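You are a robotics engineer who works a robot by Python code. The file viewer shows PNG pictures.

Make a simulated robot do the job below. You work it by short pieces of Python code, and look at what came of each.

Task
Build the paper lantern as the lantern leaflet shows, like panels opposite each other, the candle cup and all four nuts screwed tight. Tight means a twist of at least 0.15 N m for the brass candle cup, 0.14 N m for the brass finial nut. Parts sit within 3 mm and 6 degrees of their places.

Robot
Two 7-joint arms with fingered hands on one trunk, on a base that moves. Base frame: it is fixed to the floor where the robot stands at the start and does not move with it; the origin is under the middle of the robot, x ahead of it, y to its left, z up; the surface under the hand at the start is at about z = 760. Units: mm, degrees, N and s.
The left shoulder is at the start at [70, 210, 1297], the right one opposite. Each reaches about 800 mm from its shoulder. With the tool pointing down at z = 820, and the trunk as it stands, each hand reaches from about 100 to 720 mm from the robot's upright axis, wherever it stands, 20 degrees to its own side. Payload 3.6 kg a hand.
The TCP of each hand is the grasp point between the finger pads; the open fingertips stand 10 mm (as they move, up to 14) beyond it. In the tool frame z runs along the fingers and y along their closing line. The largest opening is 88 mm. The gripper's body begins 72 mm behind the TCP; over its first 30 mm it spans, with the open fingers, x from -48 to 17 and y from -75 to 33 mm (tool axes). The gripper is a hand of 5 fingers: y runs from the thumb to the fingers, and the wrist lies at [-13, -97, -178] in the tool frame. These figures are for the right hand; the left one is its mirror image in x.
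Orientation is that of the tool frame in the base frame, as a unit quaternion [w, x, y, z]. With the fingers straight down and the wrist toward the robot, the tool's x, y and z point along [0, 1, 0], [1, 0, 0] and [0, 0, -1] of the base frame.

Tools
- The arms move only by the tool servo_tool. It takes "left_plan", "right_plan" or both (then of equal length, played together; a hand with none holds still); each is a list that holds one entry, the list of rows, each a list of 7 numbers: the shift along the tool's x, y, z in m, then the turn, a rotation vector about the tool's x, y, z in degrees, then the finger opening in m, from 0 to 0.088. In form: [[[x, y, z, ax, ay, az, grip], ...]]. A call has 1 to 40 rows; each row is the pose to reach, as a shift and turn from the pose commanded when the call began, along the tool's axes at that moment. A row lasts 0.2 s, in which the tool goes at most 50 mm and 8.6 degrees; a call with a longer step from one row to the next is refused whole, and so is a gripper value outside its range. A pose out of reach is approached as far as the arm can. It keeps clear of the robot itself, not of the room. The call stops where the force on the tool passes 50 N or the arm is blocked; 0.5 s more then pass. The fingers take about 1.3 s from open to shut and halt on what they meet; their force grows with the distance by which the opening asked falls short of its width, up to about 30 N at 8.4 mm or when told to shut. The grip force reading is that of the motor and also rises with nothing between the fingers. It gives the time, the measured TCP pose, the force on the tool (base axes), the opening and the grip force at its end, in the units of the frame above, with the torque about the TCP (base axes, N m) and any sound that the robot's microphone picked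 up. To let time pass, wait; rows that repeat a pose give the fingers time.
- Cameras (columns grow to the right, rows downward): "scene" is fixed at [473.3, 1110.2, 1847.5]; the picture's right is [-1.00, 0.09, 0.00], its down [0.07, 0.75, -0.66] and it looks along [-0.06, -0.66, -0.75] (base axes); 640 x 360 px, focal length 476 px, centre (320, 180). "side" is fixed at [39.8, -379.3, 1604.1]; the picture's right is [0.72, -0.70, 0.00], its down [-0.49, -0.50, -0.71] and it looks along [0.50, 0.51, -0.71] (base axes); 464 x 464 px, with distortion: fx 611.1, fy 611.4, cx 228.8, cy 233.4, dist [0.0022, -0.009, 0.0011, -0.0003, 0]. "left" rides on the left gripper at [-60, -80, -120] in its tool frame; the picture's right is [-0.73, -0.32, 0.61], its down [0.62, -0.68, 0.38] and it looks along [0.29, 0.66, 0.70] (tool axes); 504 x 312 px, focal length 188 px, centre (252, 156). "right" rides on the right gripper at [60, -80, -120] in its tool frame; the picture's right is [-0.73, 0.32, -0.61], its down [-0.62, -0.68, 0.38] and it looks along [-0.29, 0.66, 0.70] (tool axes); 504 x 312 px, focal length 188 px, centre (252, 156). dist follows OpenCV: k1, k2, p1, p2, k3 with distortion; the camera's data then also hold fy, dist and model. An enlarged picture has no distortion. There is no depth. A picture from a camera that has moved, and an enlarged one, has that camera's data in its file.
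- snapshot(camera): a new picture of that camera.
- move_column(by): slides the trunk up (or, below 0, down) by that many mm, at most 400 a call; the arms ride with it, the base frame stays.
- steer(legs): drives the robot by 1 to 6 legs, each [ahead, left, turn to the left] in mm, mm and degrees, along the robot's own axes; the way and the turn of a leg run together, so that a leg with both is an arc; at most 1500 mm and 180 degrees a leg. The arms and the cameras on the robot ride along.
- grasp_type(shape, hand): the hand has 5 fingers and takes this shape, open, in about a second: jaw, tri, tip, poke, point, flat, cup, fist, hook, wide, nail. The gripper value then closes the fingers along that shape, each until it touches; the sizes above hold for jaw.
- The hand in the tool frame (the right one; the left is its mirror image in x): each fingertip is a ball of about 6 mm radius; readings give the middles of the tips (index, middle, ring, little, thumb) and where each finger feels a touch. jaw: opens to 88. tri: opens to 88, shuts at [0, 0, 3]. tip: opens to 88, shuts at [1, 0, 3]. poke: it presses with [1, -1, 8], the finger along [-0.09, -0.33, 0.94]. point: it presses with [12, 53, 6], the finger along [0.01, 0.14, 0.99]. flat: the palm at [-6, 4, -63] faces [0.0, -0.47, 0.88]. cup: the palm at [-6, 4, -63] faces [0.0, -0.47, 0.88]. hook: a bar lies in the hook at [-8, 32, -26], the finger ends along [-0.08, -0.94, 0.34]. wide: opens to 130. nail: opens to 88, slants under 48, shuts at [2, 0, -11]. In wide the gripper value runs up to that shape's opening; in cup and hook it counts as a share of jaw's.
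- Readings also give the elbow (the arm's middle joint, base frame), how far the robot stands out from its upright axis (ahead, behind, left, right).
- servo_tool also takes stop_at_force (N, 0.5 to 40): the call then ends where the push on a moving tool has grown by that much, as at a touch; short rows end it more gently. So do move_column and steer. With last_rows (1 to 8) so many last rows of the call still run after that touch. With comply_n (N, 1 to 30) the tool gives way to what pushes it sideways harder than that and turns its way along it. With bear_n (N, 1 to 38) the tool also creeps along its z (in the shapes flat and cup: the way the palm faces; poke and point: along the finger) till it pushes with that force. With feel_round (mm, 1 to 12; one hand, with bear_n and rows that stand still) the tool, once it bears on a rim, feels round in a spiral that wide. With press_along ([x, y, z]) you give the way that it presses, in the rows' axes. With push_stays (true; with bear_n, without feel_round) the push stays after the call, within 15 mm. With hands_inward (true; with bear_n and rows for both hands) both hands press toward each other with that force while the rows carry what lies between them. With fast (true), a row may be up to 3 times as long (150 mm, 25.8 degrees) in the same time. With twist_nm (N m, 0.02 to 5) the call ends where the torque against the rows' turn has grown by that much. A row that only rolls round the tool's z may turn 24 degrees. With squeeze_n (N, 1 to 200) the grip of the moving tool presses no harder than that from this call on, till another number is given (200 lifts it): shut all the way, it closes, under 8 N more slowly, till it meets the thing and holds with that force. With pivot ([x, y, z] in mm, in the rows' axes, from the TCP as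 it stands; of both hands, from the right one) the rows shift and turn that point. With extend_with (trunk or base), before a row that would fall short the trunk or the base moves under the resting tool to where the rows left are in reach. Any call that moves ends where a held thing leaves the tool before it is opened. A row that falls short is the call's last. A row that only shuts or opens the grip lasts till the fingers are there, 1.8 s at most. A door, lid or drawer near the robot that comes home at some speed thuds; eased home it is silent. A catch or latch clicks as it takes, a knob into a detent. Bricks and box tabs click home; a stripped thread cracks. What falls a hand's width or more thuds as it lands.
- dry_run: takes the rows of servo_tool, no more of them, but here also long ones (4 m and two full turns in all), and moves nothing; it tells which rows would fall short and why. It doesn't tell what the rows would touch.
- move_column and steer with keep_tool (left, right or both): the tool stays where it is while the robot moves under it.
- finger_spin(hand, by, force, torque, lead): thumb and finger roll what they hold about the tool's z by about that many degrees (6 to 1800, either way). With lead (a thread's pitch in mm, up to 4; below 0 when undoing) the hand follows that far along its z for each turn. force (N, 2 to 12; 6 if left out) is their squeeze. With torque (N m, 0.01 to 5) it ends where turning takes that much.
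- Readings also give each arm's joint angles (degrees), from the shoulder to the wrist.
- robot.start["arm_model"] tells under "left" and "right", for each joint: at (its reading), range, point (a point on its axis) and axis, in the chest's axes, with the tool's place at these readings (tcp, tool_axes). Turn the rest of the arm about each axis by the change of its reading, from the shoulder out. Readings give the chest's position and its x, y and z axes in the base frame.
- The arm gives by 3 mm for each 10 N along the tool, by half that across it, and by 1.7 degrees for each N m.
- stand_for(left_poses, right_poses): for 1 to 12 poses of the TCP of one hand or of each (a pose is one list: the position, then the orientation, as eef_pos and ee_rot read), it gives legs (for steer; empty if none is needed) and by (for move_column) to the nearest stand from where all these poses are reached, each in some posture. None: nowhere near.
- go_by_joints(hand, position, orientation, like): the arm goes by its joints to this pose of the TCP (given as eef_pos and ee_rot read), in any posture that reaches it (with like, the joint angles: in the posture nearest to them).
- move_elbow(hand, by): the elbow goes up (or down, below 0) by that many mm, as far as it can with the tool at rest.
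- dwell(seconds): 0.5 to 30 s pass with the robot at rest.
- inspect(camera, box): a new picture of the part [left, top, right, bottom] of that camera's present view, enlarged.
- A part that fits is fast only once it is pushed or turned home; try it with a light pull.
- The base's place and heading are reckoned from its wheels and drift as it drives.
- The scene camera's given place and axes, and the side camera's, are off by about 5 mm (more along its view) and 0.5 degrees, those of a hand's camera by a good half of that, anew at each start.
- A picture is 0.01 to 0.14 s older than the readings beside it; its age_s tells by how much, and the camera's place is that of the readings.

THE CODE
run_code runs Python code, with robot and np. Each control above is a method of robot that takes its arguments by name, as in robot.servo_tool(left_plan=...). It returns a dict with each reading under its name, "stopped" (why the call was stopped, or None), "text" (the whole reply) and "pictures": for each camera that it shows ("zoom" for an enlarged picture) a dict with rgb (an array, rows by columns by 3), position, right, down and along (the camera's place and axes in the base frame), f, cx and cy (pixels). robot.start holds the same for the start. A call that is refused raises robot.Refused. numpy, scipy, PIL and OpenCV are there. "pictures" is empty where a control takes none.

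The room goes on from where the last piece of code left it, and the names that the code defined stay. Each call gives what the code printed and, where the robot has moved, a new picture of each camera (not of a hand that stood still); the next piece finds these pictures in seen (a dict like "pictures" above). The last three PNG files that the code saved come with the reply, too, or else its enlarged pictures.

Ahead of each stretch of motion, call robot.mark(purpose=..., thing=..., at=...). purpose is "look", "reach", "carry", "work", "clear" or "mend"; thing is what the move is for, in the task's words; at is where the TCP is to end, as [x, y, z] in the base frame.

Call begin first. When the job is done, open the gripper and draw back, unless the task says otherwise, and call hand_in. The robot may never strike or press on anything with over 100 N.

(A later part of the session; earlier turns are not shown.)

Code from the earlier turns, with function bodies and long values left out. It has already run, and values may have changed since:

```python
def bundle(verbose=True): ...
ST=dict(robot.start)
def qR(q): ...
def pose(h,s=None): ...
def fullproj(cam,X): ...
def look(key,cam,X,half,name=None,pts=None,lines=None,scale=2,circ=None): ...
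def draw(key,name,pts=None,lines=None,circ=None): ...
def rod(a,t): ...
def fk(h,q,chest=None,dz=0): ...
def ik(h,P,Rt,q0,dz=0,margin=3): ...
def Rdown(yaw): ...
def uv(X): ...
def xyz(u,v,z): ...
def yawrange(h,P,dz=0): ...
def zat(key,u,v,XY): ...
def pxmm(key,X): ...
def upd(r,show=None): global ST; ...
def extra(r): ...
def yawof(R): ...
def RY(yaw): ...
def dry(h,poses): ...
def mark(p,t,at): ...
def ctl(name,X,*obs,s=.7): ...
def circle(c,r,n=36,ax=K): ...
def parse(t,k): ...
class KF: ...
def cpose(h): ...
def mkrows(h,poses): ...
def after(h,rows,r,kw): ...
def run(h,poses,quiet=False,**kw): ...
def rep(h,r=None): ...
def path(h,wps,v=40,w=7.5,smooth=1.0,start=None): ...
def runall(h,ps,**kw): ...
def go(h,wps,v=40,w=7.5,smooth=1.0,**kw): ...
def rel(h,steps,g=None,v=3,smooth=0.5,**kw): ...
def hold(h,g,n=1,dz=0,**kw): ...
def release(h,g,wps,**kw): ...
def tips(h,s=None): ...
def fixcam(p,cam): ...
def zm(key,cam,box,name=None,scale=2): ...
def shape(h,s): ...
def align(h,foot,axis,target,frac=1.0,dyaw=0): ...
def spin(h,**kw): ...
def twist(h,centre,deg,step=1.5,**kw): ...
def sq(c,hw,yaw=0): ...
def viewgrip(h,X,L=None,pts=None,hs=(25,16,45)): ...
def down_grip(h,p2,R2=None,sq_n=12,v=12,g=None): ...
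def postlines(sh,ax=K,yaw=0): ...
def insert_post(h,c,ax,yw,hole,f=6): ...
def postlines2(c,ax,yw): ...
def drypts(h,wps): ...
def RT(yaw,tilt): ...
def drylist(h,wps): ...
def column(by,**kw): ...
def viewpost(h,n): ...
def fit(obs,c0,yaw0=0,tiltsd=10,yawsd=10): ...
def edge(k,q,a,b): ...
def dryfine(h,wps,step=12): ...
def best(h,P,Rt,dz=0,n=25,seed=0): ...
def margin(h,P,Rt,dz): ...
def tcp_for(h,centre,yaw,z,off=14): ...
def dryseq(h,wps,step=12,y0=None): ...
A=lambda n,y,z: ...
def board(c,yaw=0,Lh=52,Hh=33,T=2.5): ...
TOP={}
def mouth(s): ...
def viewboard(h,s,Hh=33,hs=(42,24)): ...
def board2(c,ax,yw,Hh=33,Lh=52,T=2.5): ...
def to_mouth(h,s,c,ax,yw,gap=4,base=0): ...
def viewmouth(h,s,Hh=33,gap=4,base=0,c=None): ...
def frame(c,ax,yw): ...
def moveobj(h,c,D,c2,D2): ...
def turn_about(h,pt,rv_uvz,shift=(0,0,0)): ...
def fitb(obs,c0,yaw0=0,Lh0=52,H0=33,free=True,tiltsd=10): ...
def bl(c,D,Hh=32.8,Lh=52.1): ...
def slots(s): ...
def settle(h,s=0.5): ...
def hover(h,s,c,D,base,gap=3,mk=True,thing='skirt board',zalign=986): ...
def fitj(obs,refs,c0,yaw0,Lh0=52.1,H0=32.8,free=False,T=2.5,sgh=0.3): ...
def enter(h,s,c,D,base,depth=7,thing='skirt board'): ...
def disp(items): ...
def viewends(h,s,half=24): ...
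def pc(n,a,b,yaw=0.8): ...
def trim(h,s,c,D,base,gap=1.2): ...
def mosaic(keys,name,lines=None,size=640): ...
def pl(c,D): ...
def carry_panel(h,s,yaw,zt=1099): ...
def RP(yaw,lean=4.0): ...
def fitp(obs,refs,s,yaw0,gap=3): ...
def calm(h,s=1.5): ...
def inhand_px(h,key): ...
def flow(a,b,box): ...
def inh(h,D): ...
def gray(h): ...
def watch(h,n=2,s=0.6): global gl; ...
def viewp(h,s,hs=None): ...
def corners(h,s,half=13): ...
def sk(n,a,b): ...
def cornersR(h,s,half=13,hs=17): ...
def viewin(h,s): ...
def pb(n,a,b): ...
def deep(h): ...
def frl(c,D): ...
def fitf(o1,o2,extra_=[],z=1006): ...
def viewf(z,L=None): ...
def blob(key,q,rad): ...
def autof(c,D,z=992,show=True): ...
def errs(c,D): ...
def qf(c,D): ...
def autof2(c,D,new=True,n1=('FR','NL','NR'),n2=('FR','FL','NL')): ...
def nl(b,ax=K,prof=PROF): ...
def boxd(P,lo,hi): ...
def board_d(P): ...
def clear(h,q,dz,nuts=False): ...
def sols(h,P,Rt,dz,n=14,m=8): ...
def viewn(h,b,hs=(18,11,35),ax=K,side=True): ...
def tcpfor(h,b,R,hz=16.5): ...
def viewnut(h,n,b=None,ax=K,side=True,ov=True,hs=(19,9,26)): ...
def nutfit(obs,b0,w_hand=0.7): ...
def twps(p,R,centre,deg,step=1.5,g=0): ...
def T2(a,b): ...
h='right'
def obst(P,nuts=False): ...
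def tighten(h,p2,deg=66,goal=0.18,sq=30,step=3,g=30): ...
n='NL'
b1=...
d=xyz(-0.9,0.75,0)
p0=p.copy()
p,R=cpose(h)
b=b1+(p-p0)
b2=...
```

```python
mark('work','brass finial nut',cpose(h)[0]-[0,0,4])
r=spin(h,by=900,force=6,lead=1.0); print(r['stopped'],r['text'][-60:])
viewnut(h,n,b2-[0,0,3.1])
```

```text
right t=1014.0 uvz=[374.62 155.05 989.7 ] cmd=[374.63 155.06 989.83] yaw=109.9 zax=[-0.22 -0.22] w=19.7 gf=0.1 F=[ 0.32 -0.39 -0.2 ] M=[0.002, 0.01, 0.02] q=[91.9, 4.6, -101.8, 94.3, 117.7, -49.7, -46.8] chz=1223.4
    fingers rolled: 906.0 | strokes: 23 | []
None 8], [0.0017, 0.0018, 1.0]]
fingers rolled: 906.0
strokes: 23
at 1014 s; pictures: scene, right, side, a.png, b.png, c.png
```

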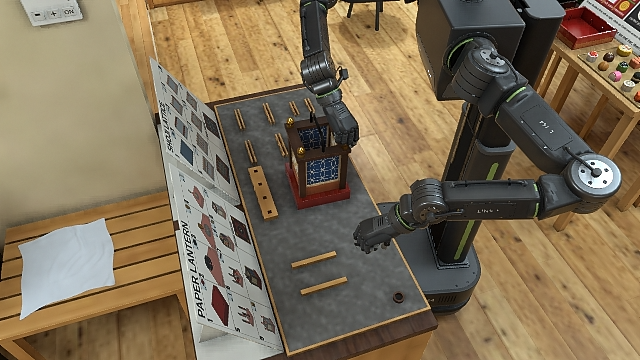

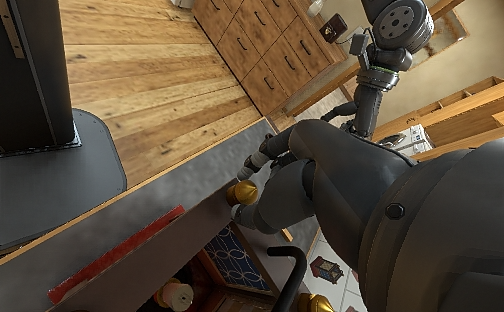

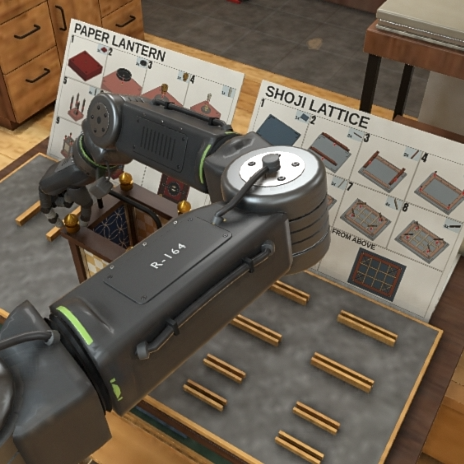

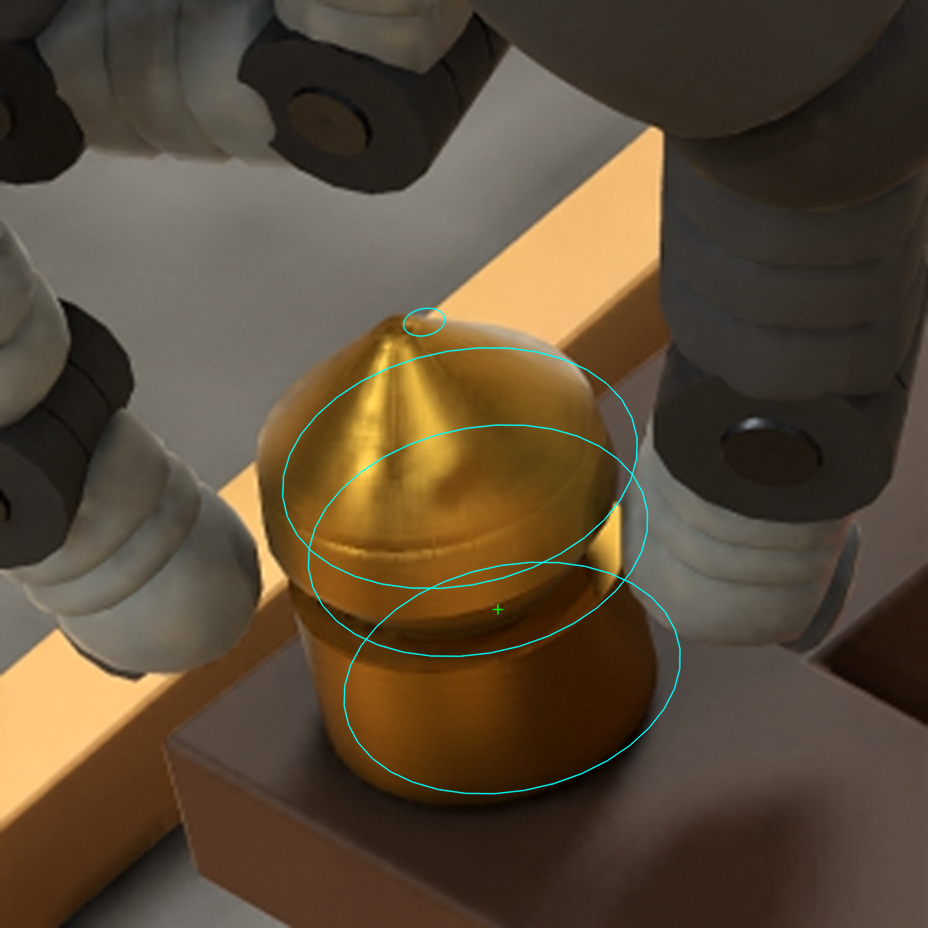

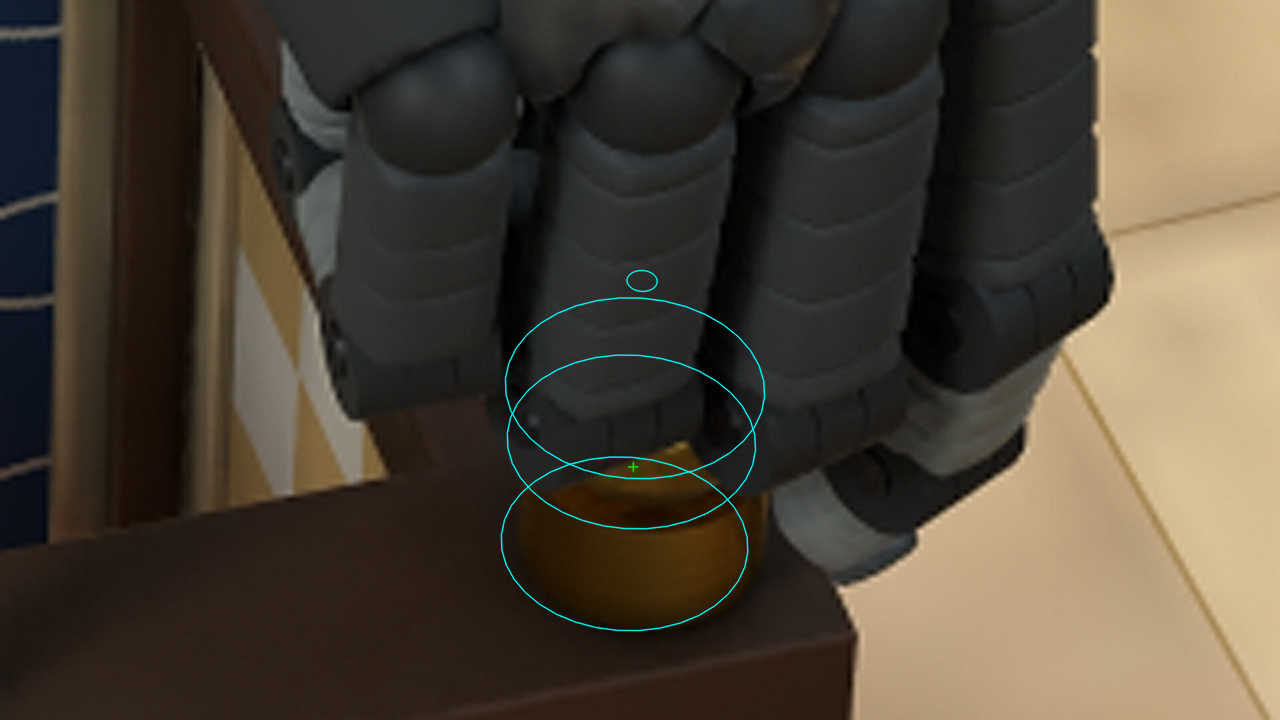

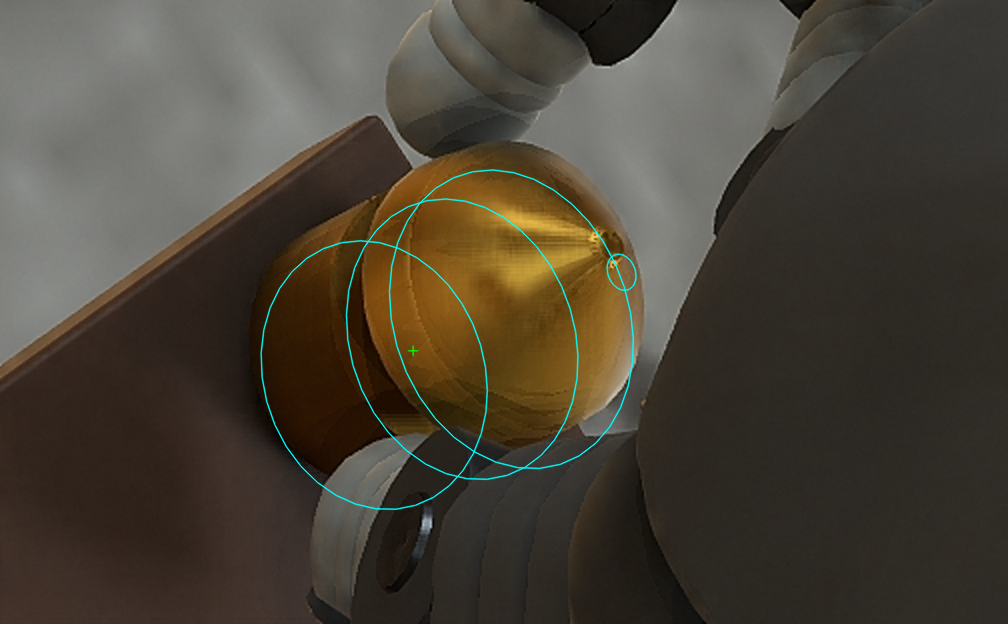

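```python
b3,ax=nutfit([('f1',(402,324),'tip'),('f1',(450,803),'rim'),('f1',(355,775),'rim'),('f1',(610,752),'rim'),('f1',(308,660),'side'),('f1',(648,620),'side'),('f1',(425,672),'top'),
 ('f2',(640,631),'rim'),('f2',(765,530),'side'),('f2',(720,606),'rim'),('f3',(608,246),'tip'),('f3',(250,330),'rim')],b2-[0,0,3.1],w_hand=1.5)
```

```text
nut [376.15 155.99 973.65] lean [0.24 0.59] sd [0.14 0.23 0.14 0.62 0.79] res [0.5 0.1 0.2 0.2 0.  0.2 0.6 0.2 0.2 0.4 0.6 0.3]
at 1014 s; pictures: none, as the robot has not moved
```

```python
r=spin(h,by=250,force=6,lead=1.0); print(r['stopped'],r['text'][-40:])
viewn(h,b3-[0,0,0.85],hs=(19,9,30))
```

```text
right t=1032.8 uvz=[373.96 154.49 989.4 ] cmd=[374.   154.52 989.42] yaw=109.9 zax=[-0.22 -0.24] w=21.3 gf=0.2 F=[ 0.07  0.29 -0.2 ] M=[-0.015, 0.024, 0.02] q=[91.8, 4.7, -101.9, 94.3, 117.6, -49.7, -46.8] chz=1223.4
    fingers rolled: 250.0 | strokes: 8 | []
None , 1.0]]
fingers rolled: 250.0
strokes: 8
at 1033 s; pictures: scene, side, a.png, b.png, c.png
```

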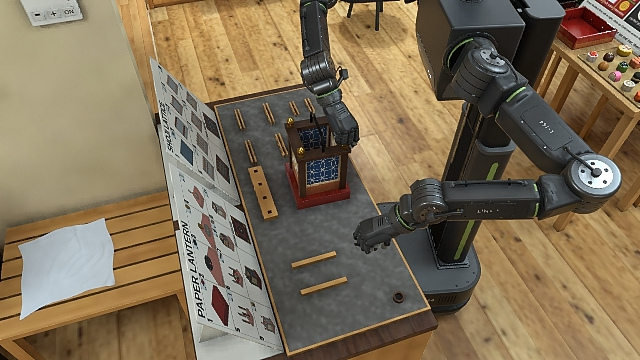

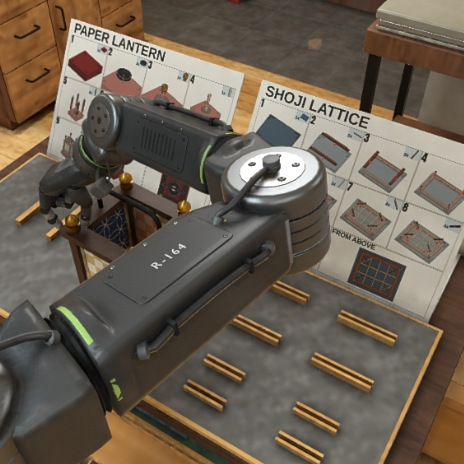

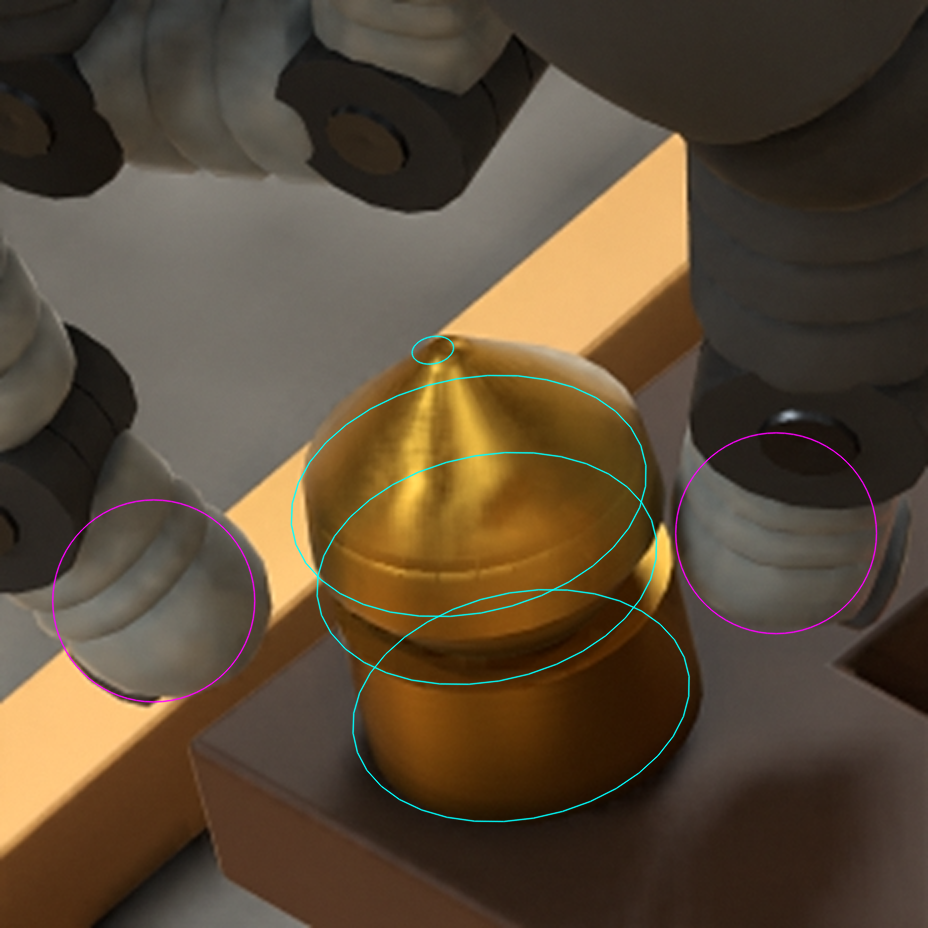

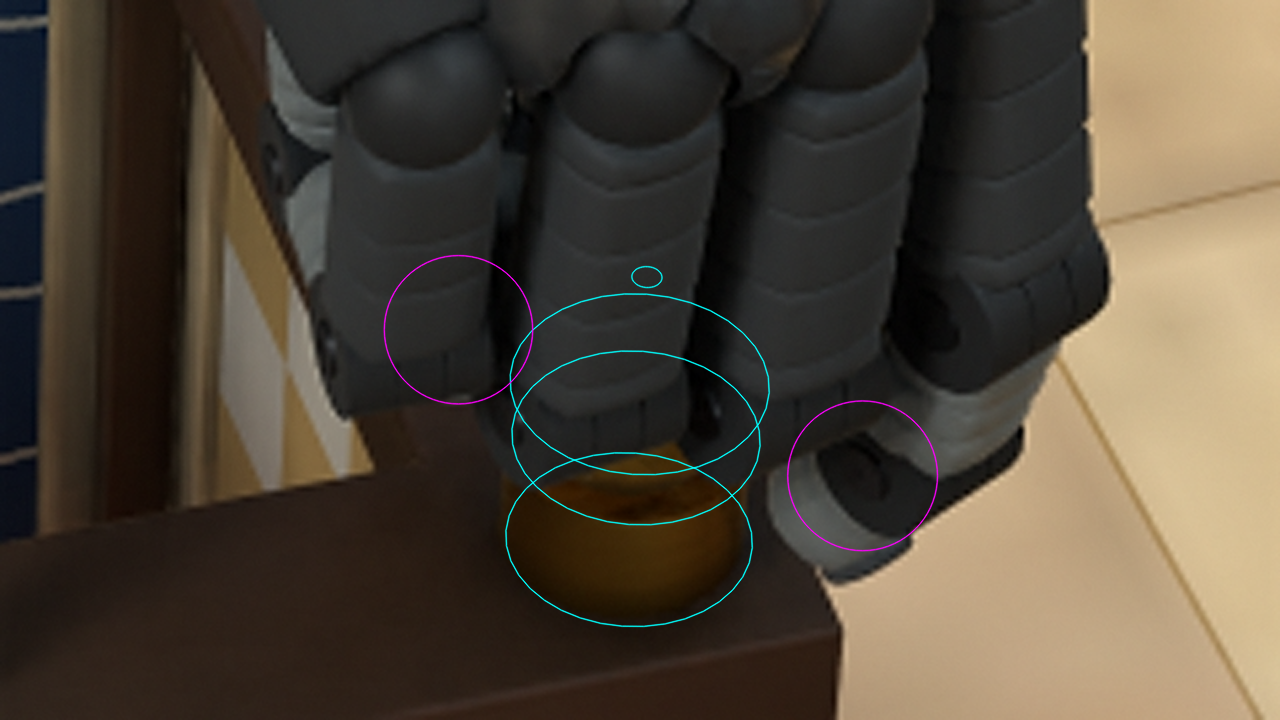

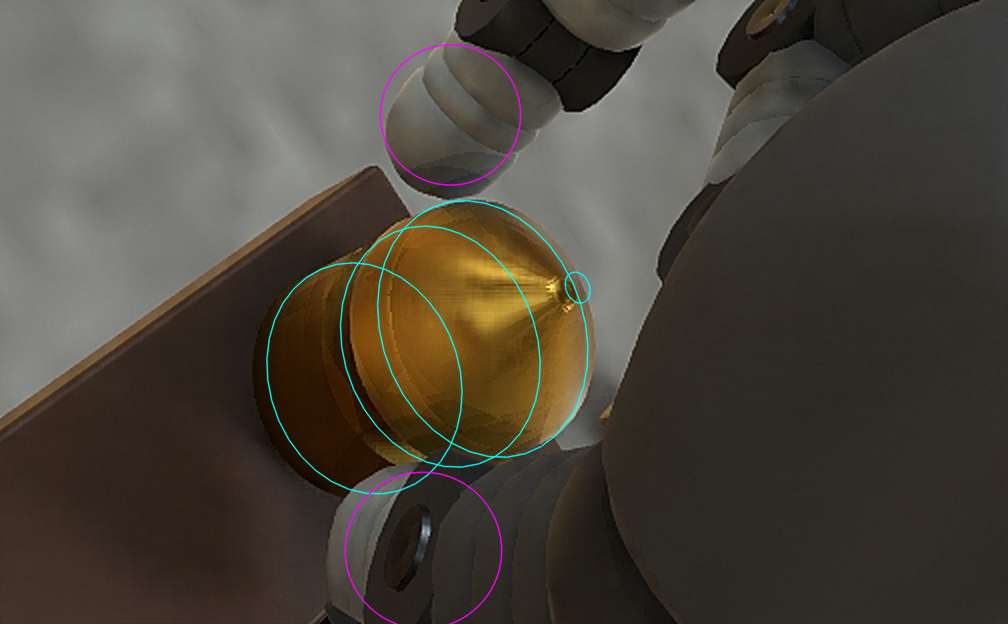

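```python
b4,ax=nutfit([('f1',(446,347),'tip'),('f1',(500,822),'rim'),('f1',(400,793),'rim'),('f1',(655,772),'rim'),('f1',(352,675),'side'),('f1',(696,640),'side'),('f1',(470,686),'top'),
 ('f2',(622,619),'rim'),('f2',(500,520),'side'),('f2',(745,520),'side'),('f3',(566,293),'tip'),('f3',(254,370),'rim')],b3-[0,0,0.85],w_hand=1.5)
print(ST[h+'_fingertips'],uv(tips(h)[[0,4]].mean(0)))
p,R=cpose(h); Rg=RY(110); Pg=np.r_[b4[:2],988.6]-Rg@np.array([0.3,-0.3,0])+xyz(-0.6,-0.7,0); print(uv(Pg-p))
r=dry(h,[(Pg,Rg,29)]+twps(Pg,Rg,Pg,84,step=3))
```

```text
nut [376.4  154.96 972.8 ] lean [0.29 0.71] sd [0.12 0.24 0.15 0.6  0.8 ] res [0.2 0.1 0.1 0.1 0.1 0.  0.3 0.  0.1 0.1 0.9 0.6]
[[6.9, 17.3, 2.3], [-6.8, -3.0, -42.9], [-20.6, -5.0, -49.4], [-30.1, -6.1, -53.6], [-7.1, -16.2, 3.2]] [373.89 155.06 986.67]
[ 1.98  0.13 -0.82]
dry 29 : every row is in reach | right fingertips at the last pose, as now bent (base frame): [[338.0, 257.0, 984.0], [332.0, 233.0, 1030.0], [338.0, 222.0, 1036.0], [344.0, 213.0, 1041.0], [322.0, 225.0, 984.0]]
at 1033 s; pictures: scene, side
```

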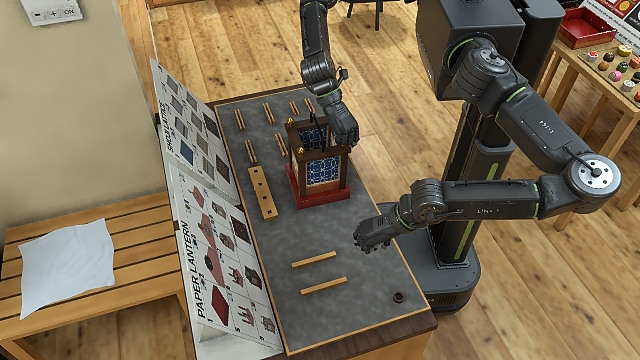

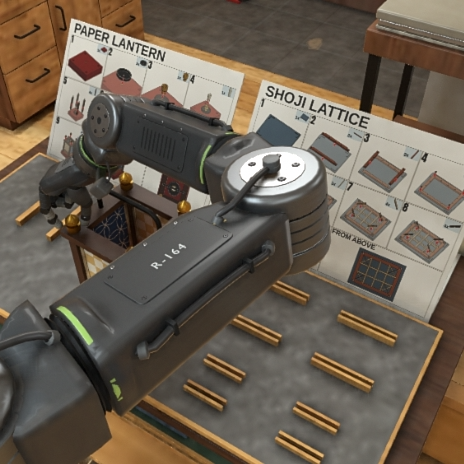

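```python
Pg=p+xyz(1.6,0,-0.8); mark('work','brass finial nut',Pg)
r=run(h,[(Pg,Rg,28),(Pg,Rg,28)]); print(ST[h+'_fingertips'])
viewn(h,b4,hs=(19,9,30))
```

```text
right t=1033.5 uvz=[377.02 154.35 986.7 ] cmd=[376.29 154.44 987.68] yaw=110.0 zax=[-0.06  0.11] w=26.7 gf=0.1 F=[ 0.71 -0.9  -0.4 ] M=[-0.007, 0.012, -0.01] q=[91.3, 4.9, -101.8, 94.0, 117.6, -49.6, -47.4] chz=1223.4
    right joints allow a turn about the tool's z of: [30.0, -60.0] | []
[[-0.3, 19.5, 3.2], [-7.8, -3.6, -39.9], [-20.8, -6.9, -46.9], [-30.1, -7.9, -52.3], [0.2, -21.3, 3.0]]
at 1033 s; pictures: scene, right, side, a.png, b.png, c.png
```

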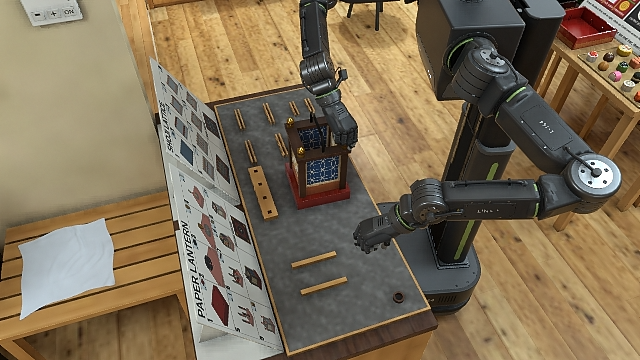

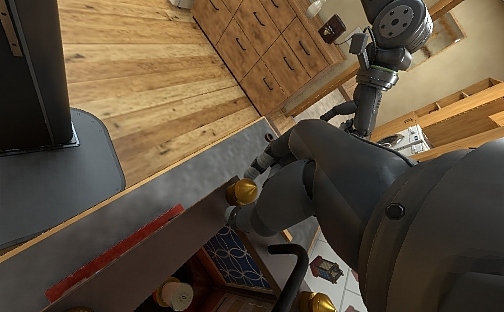

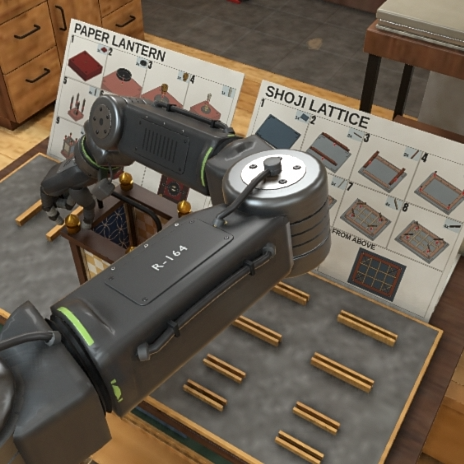

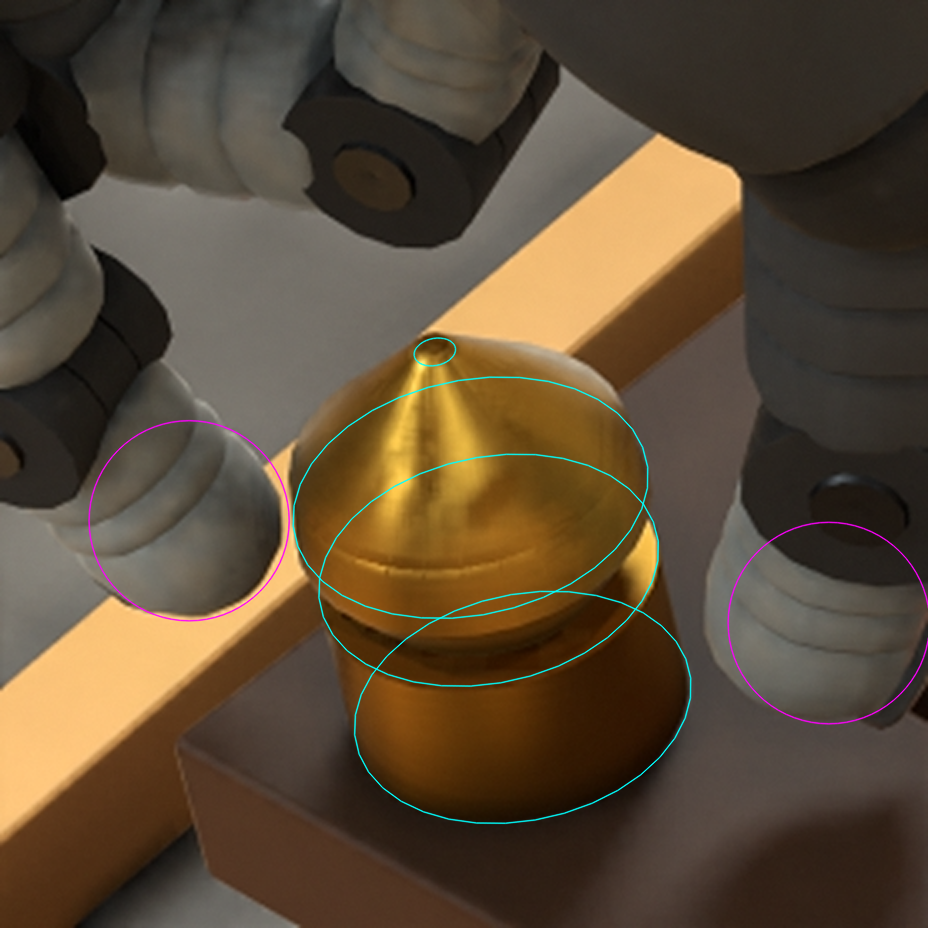

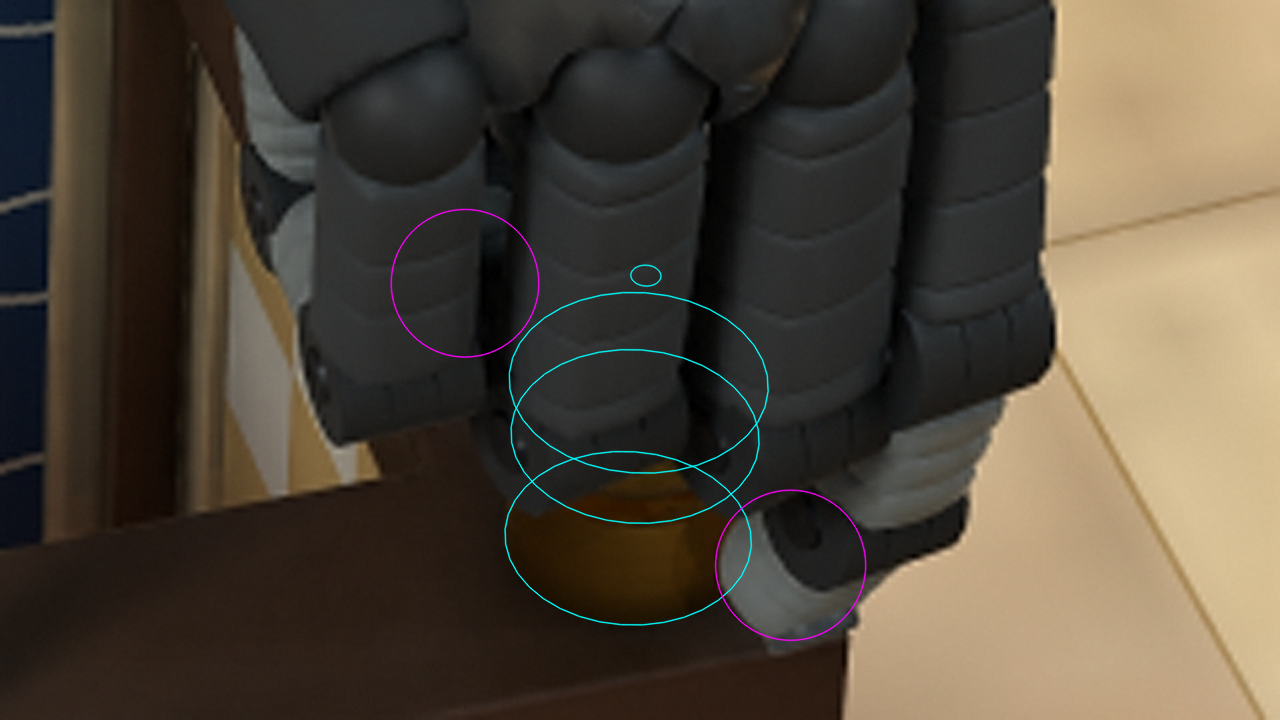

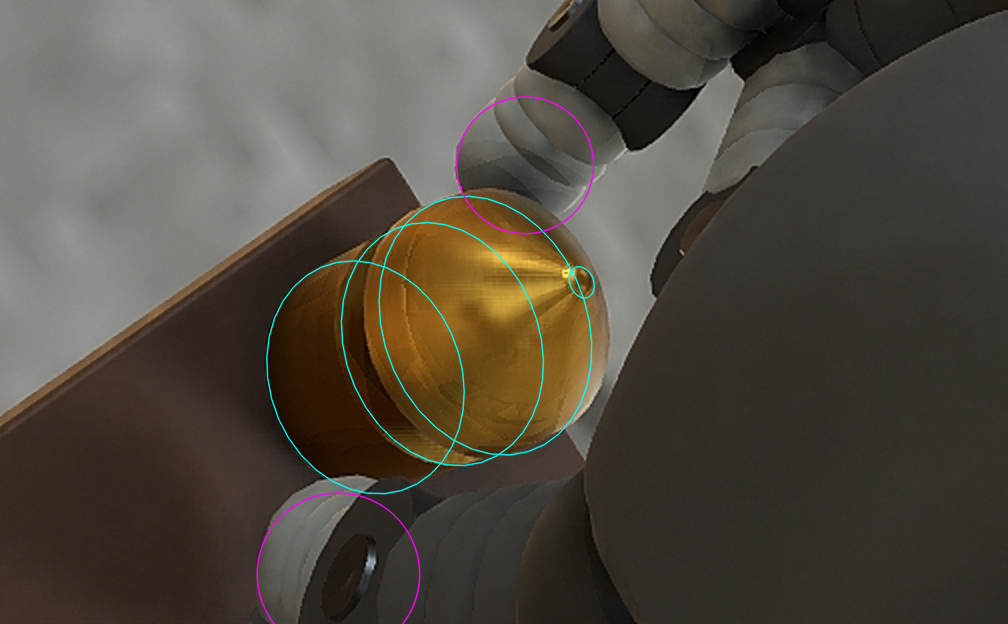

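```python
p,R=cpose(h); p2=p+xyz(-0.15,0.4,0.6)
r=tighten(h,p2,deg=84,goal=0.18)
viewn(h,b4,hs=(19,9,30))
```

```text
right t=1035.3 uvz=[376.88 152.94 987.7 ] cmd=[376.38 154.21 988.09] yaw=110.0 zax=[-0.13  0.26] w=10.7 gf=29.9 F=[-0.22 -0.46  0.  ] M=[0.225, 0.037, 0.01] q=[91.2, 5.1, -101.6, 94.1, 117.7, -49.6, -47.6] chz=1223.4
    right joints allow a turn about the tool's z of: [30.0, -60.0] | ['right_touch: [[-0.3, 11.7, 3.2], -, -, -, [0.1, -9.1, 0.2]]']
mid [-0.1   0.9   2.25] 10.7 0.01
   (pose differs from commanded) [-0.19  1.41 -0.89] [ 0.41 -0.75  4.35]
right t=1042.7 uvz=[375.92 155.75 987.2 ] cmd=[375.93 155.72 987.22] yaw=42.4 zax=[0.92 0.65] w=10.6 gf=30.3 F=[ 0.68 -0.17 -0.4 ] M=[0.134, -0.126, 0.2] q=[100.3, 3.7, -109.0, 117.1, 51.3, -52.5, 75.4] chz=1221.7
    right joints allow a turn about the tool's z of: [60.0, -30.0] | stopped in row 24 (right hand): the torque grew by the amount asked; the commanded pose is now the measured one | ['right_touch: [[0.2, 10.3, 3.4], -, -, -, [-0.1, -10.5, -0.1]]']
stopped in row 24 (right hand): the torque grew by the amount asked; the commanded pose is now the measured one
right t=1044.3 uvz=[375.63 156.24 987.5 ] cmd=[375.78 155.98 987.36] yaw=42.3 zax=[0.78 0.53] w=32.0 gf=0.0 F=[0.31 0.44 0.4 ] M=[-0.019, 0.005, 0.0] q=[100.5, 3.5, -108.9, 117.0, 51.8, -52.7, 75.4] chz=1221.8
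    right joints allow a turn about the tool's z of: [60.0, -30.0] | []
at 1044 s; pictures: scene, right, side, a.png, b.png, c.png
```

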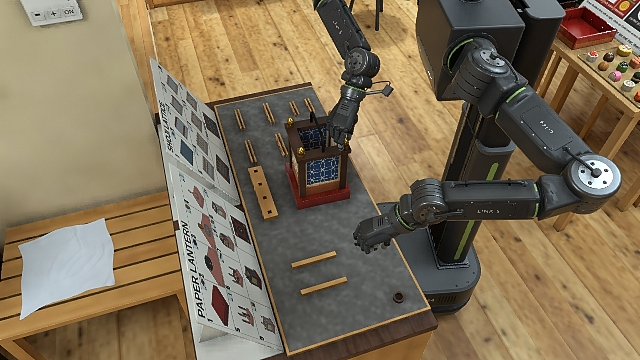

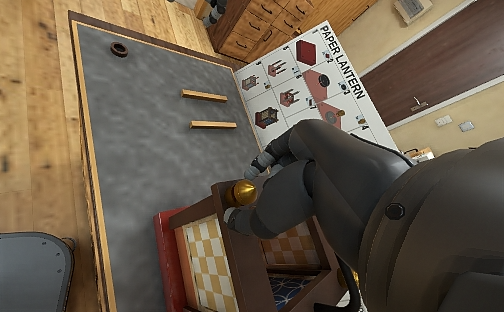

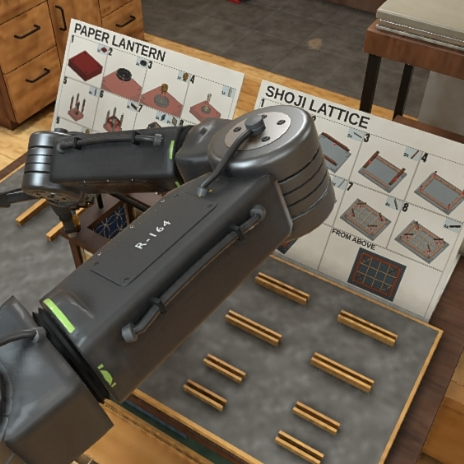

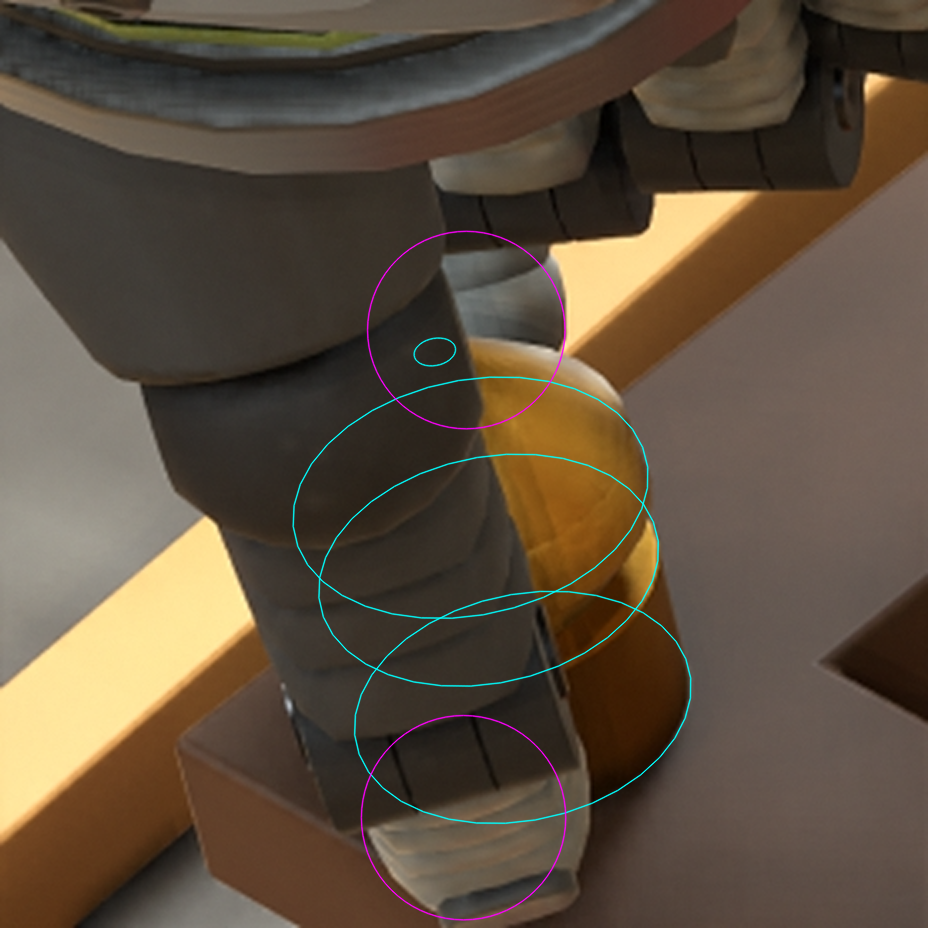

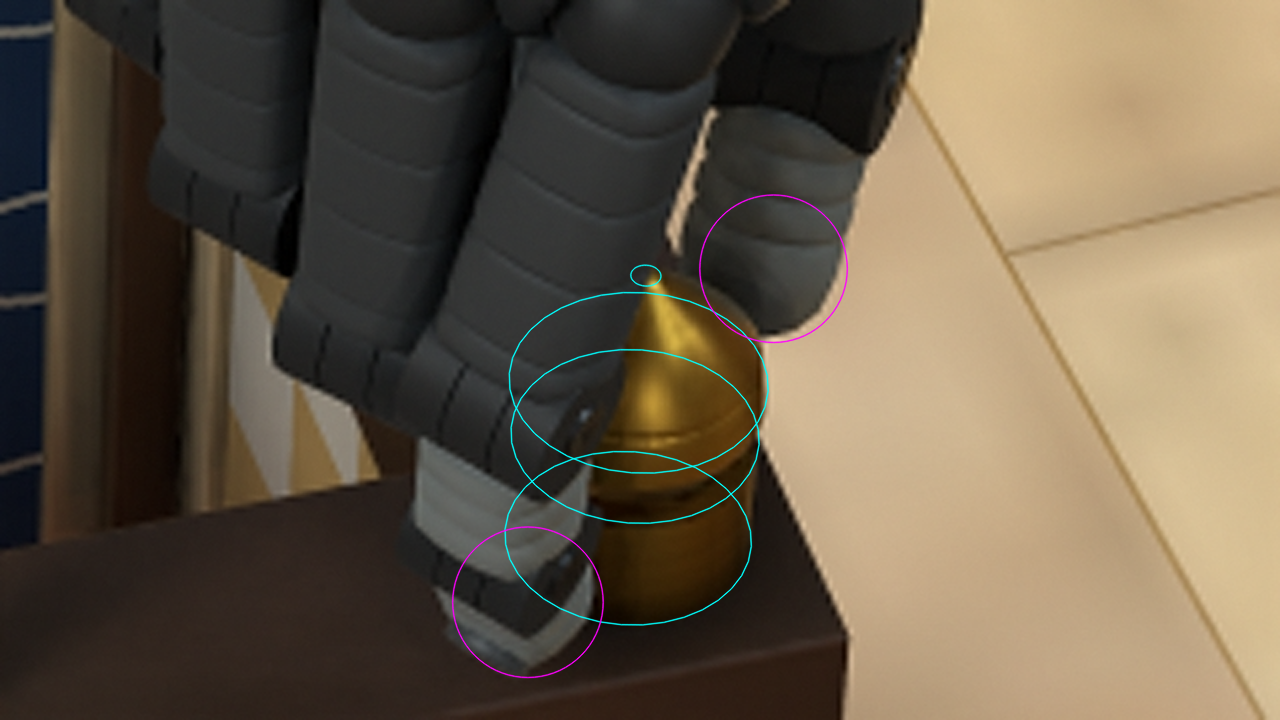

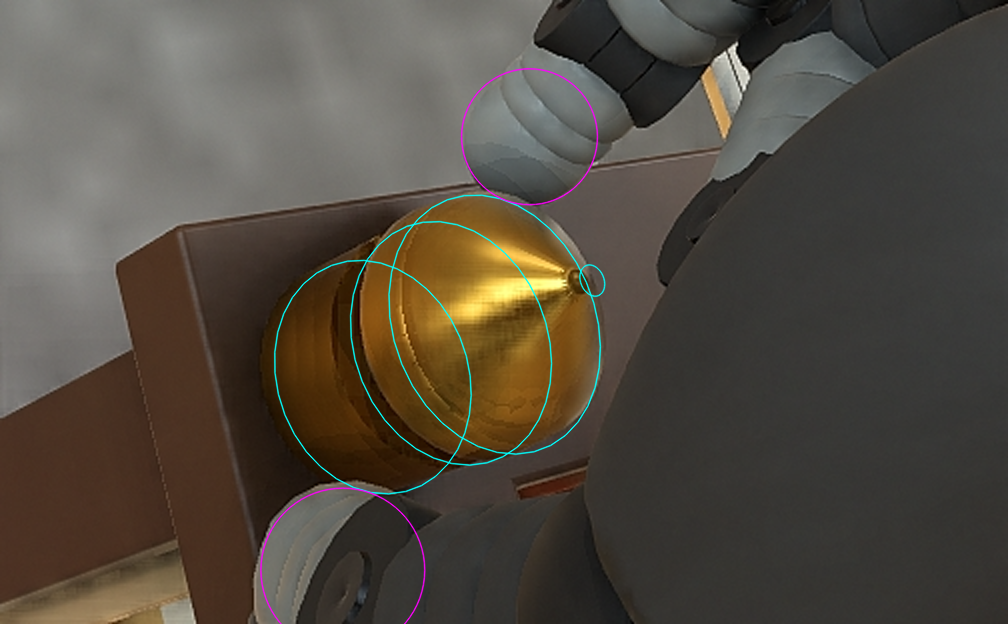

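```python
p,R=cpose(h); PK=xyz(440,-280,960)
wp=[(p+[0,0,55],R,34,20),(xyz(385,-60,1045),RY(45),45),(PK,RY(35),60)]
pa=path(h,wp,v=42,w=7.5); r=dry(h,pa)
q=ST[h+'_joint angles']
for P_,R_,g in pa[::2]+[pa[-1]]:
    q,e=ik(h,P_,R_,q); print(uv(P_).round(),round(yawof(R_)),round(e,4),clear(h,q,0,True)[0],obst(P_-[0,0,10],True).round())
```

```text
dry 16 : every row is in reach | right fingertips at the last pose, as now bent (base frame): [[507.0, -152.0, 957.0], [497.0, -175.0, 1000.0], [505.0, -186.0, 1007.0], [512.0, -193.0, 1013.0], [479.0, -184.0, 958.0]]
[376. 156. 993.] 42 0.0001 {'upper': (290, 498), 'fore': (124, 456), 'wrist': (44, 379), 'cam': (114, 483), 'little': (26, 348), 'index': (17, 349)} [0.]
[ 376.  155. 1026.] 42 0.0 {'upper': (308, 515), 'fore': (155, 473), 'wrist': (77, 395), 'cam': (141, 499), 'little': (57, 364), 'index': (48, 366)} [13.]
[ 378.  108. 1043.] 43 0.0002 {'upper': (339, 540), 'fore': (172, 479), 'wrist': (94, 402), 'cam': (155, 506), 'little': (74, 371), 'index': (54, 373)} [30.]
[ 381.   26. 1044.] 44 0.0 {'upper': (369, 580), 'fore': (184, 475), 'wrist': (98, 398), 'cam': (154, 503), 'little': (79, 368), 'index': (53, 371)} [31.]
[ 387.  -55. 1041.] 44 0.0 {'upper': (379, 628), 'fore': (218, 468), 'wrist': (131, 392), 'cam': (172, 497), 'little': (124, 361), 'index': (75, 365)} [83.]
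[ 403. -131. 1017.] 42 0.0 {'upper': (379, 654), 'fore': (249, 445), 'wrist': (172, 367), 'cam': (194, 471), 'little': (175, 336), 'index': (123, 337)} [154.]
[ 422. -206.  989.] 38 0.0 {'upper': (379, 667), 'fore': (291, 418), 'wrist': (227, 338), 'cam': (233, 441), 'little': (240, 306), 'index': (190, 305)} [229.]
[ 437. -270.  964.] 35 0.0009 {'upper': (379, 666), 'fore': (335, 395), 'wrist': (281, 313), 'cam': (277, 415), 'little': (301, 281), 'index': (254, 278)} [293.]
[ 440. -280.  960.] 35 0.0008 {'upper': (379, 666), 'fore': (343, 391), 'wrist': (291, 309), 'cam': (285, 410), 'little': (311, 277), 'index': (264, 273)} [303.]
at 1044 s; pictures: scene, side
```

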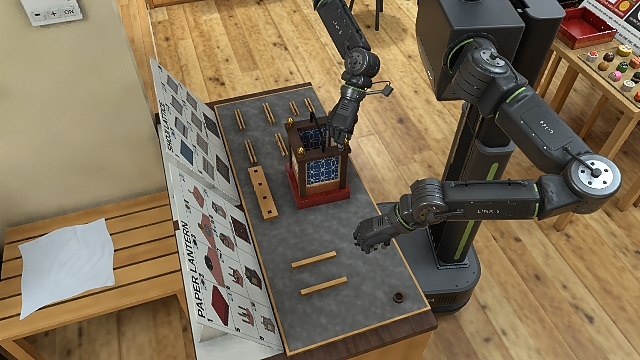

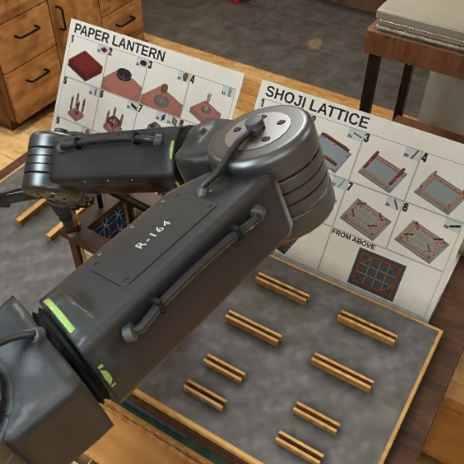

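```python
zm('n1',h,[110,170,340,312],'c.png',2)
mark('clear','brass finial nut',PK)
runall(h,pa)
look('g1','side',xyz(431,94,885),108,'a.png'); look('g2','scene',xyz(431,94,885),56,'b.png')
```

```text
right t=1048.1 uvz=[ 437.82 -281.42  960.6 ] cmd=[ 438.27 -280.85  960.33] yaw=34.9 zax=[-0.18  0.07] w=59.7 gf=0.1 F=[ 0.39 -0.51 -0.2 ] M=[0.005, 0.019, -0.03] q=[100.5, 65.4, -119.0, 103.2, 103.1, -34.5, -20.4] chz=1224.7
    right joints allow a turn about the tool's z of: [0.0, -80.0] | []
at 1048 s; pictures: scene, right, side, c.png, a.png, b.png
```

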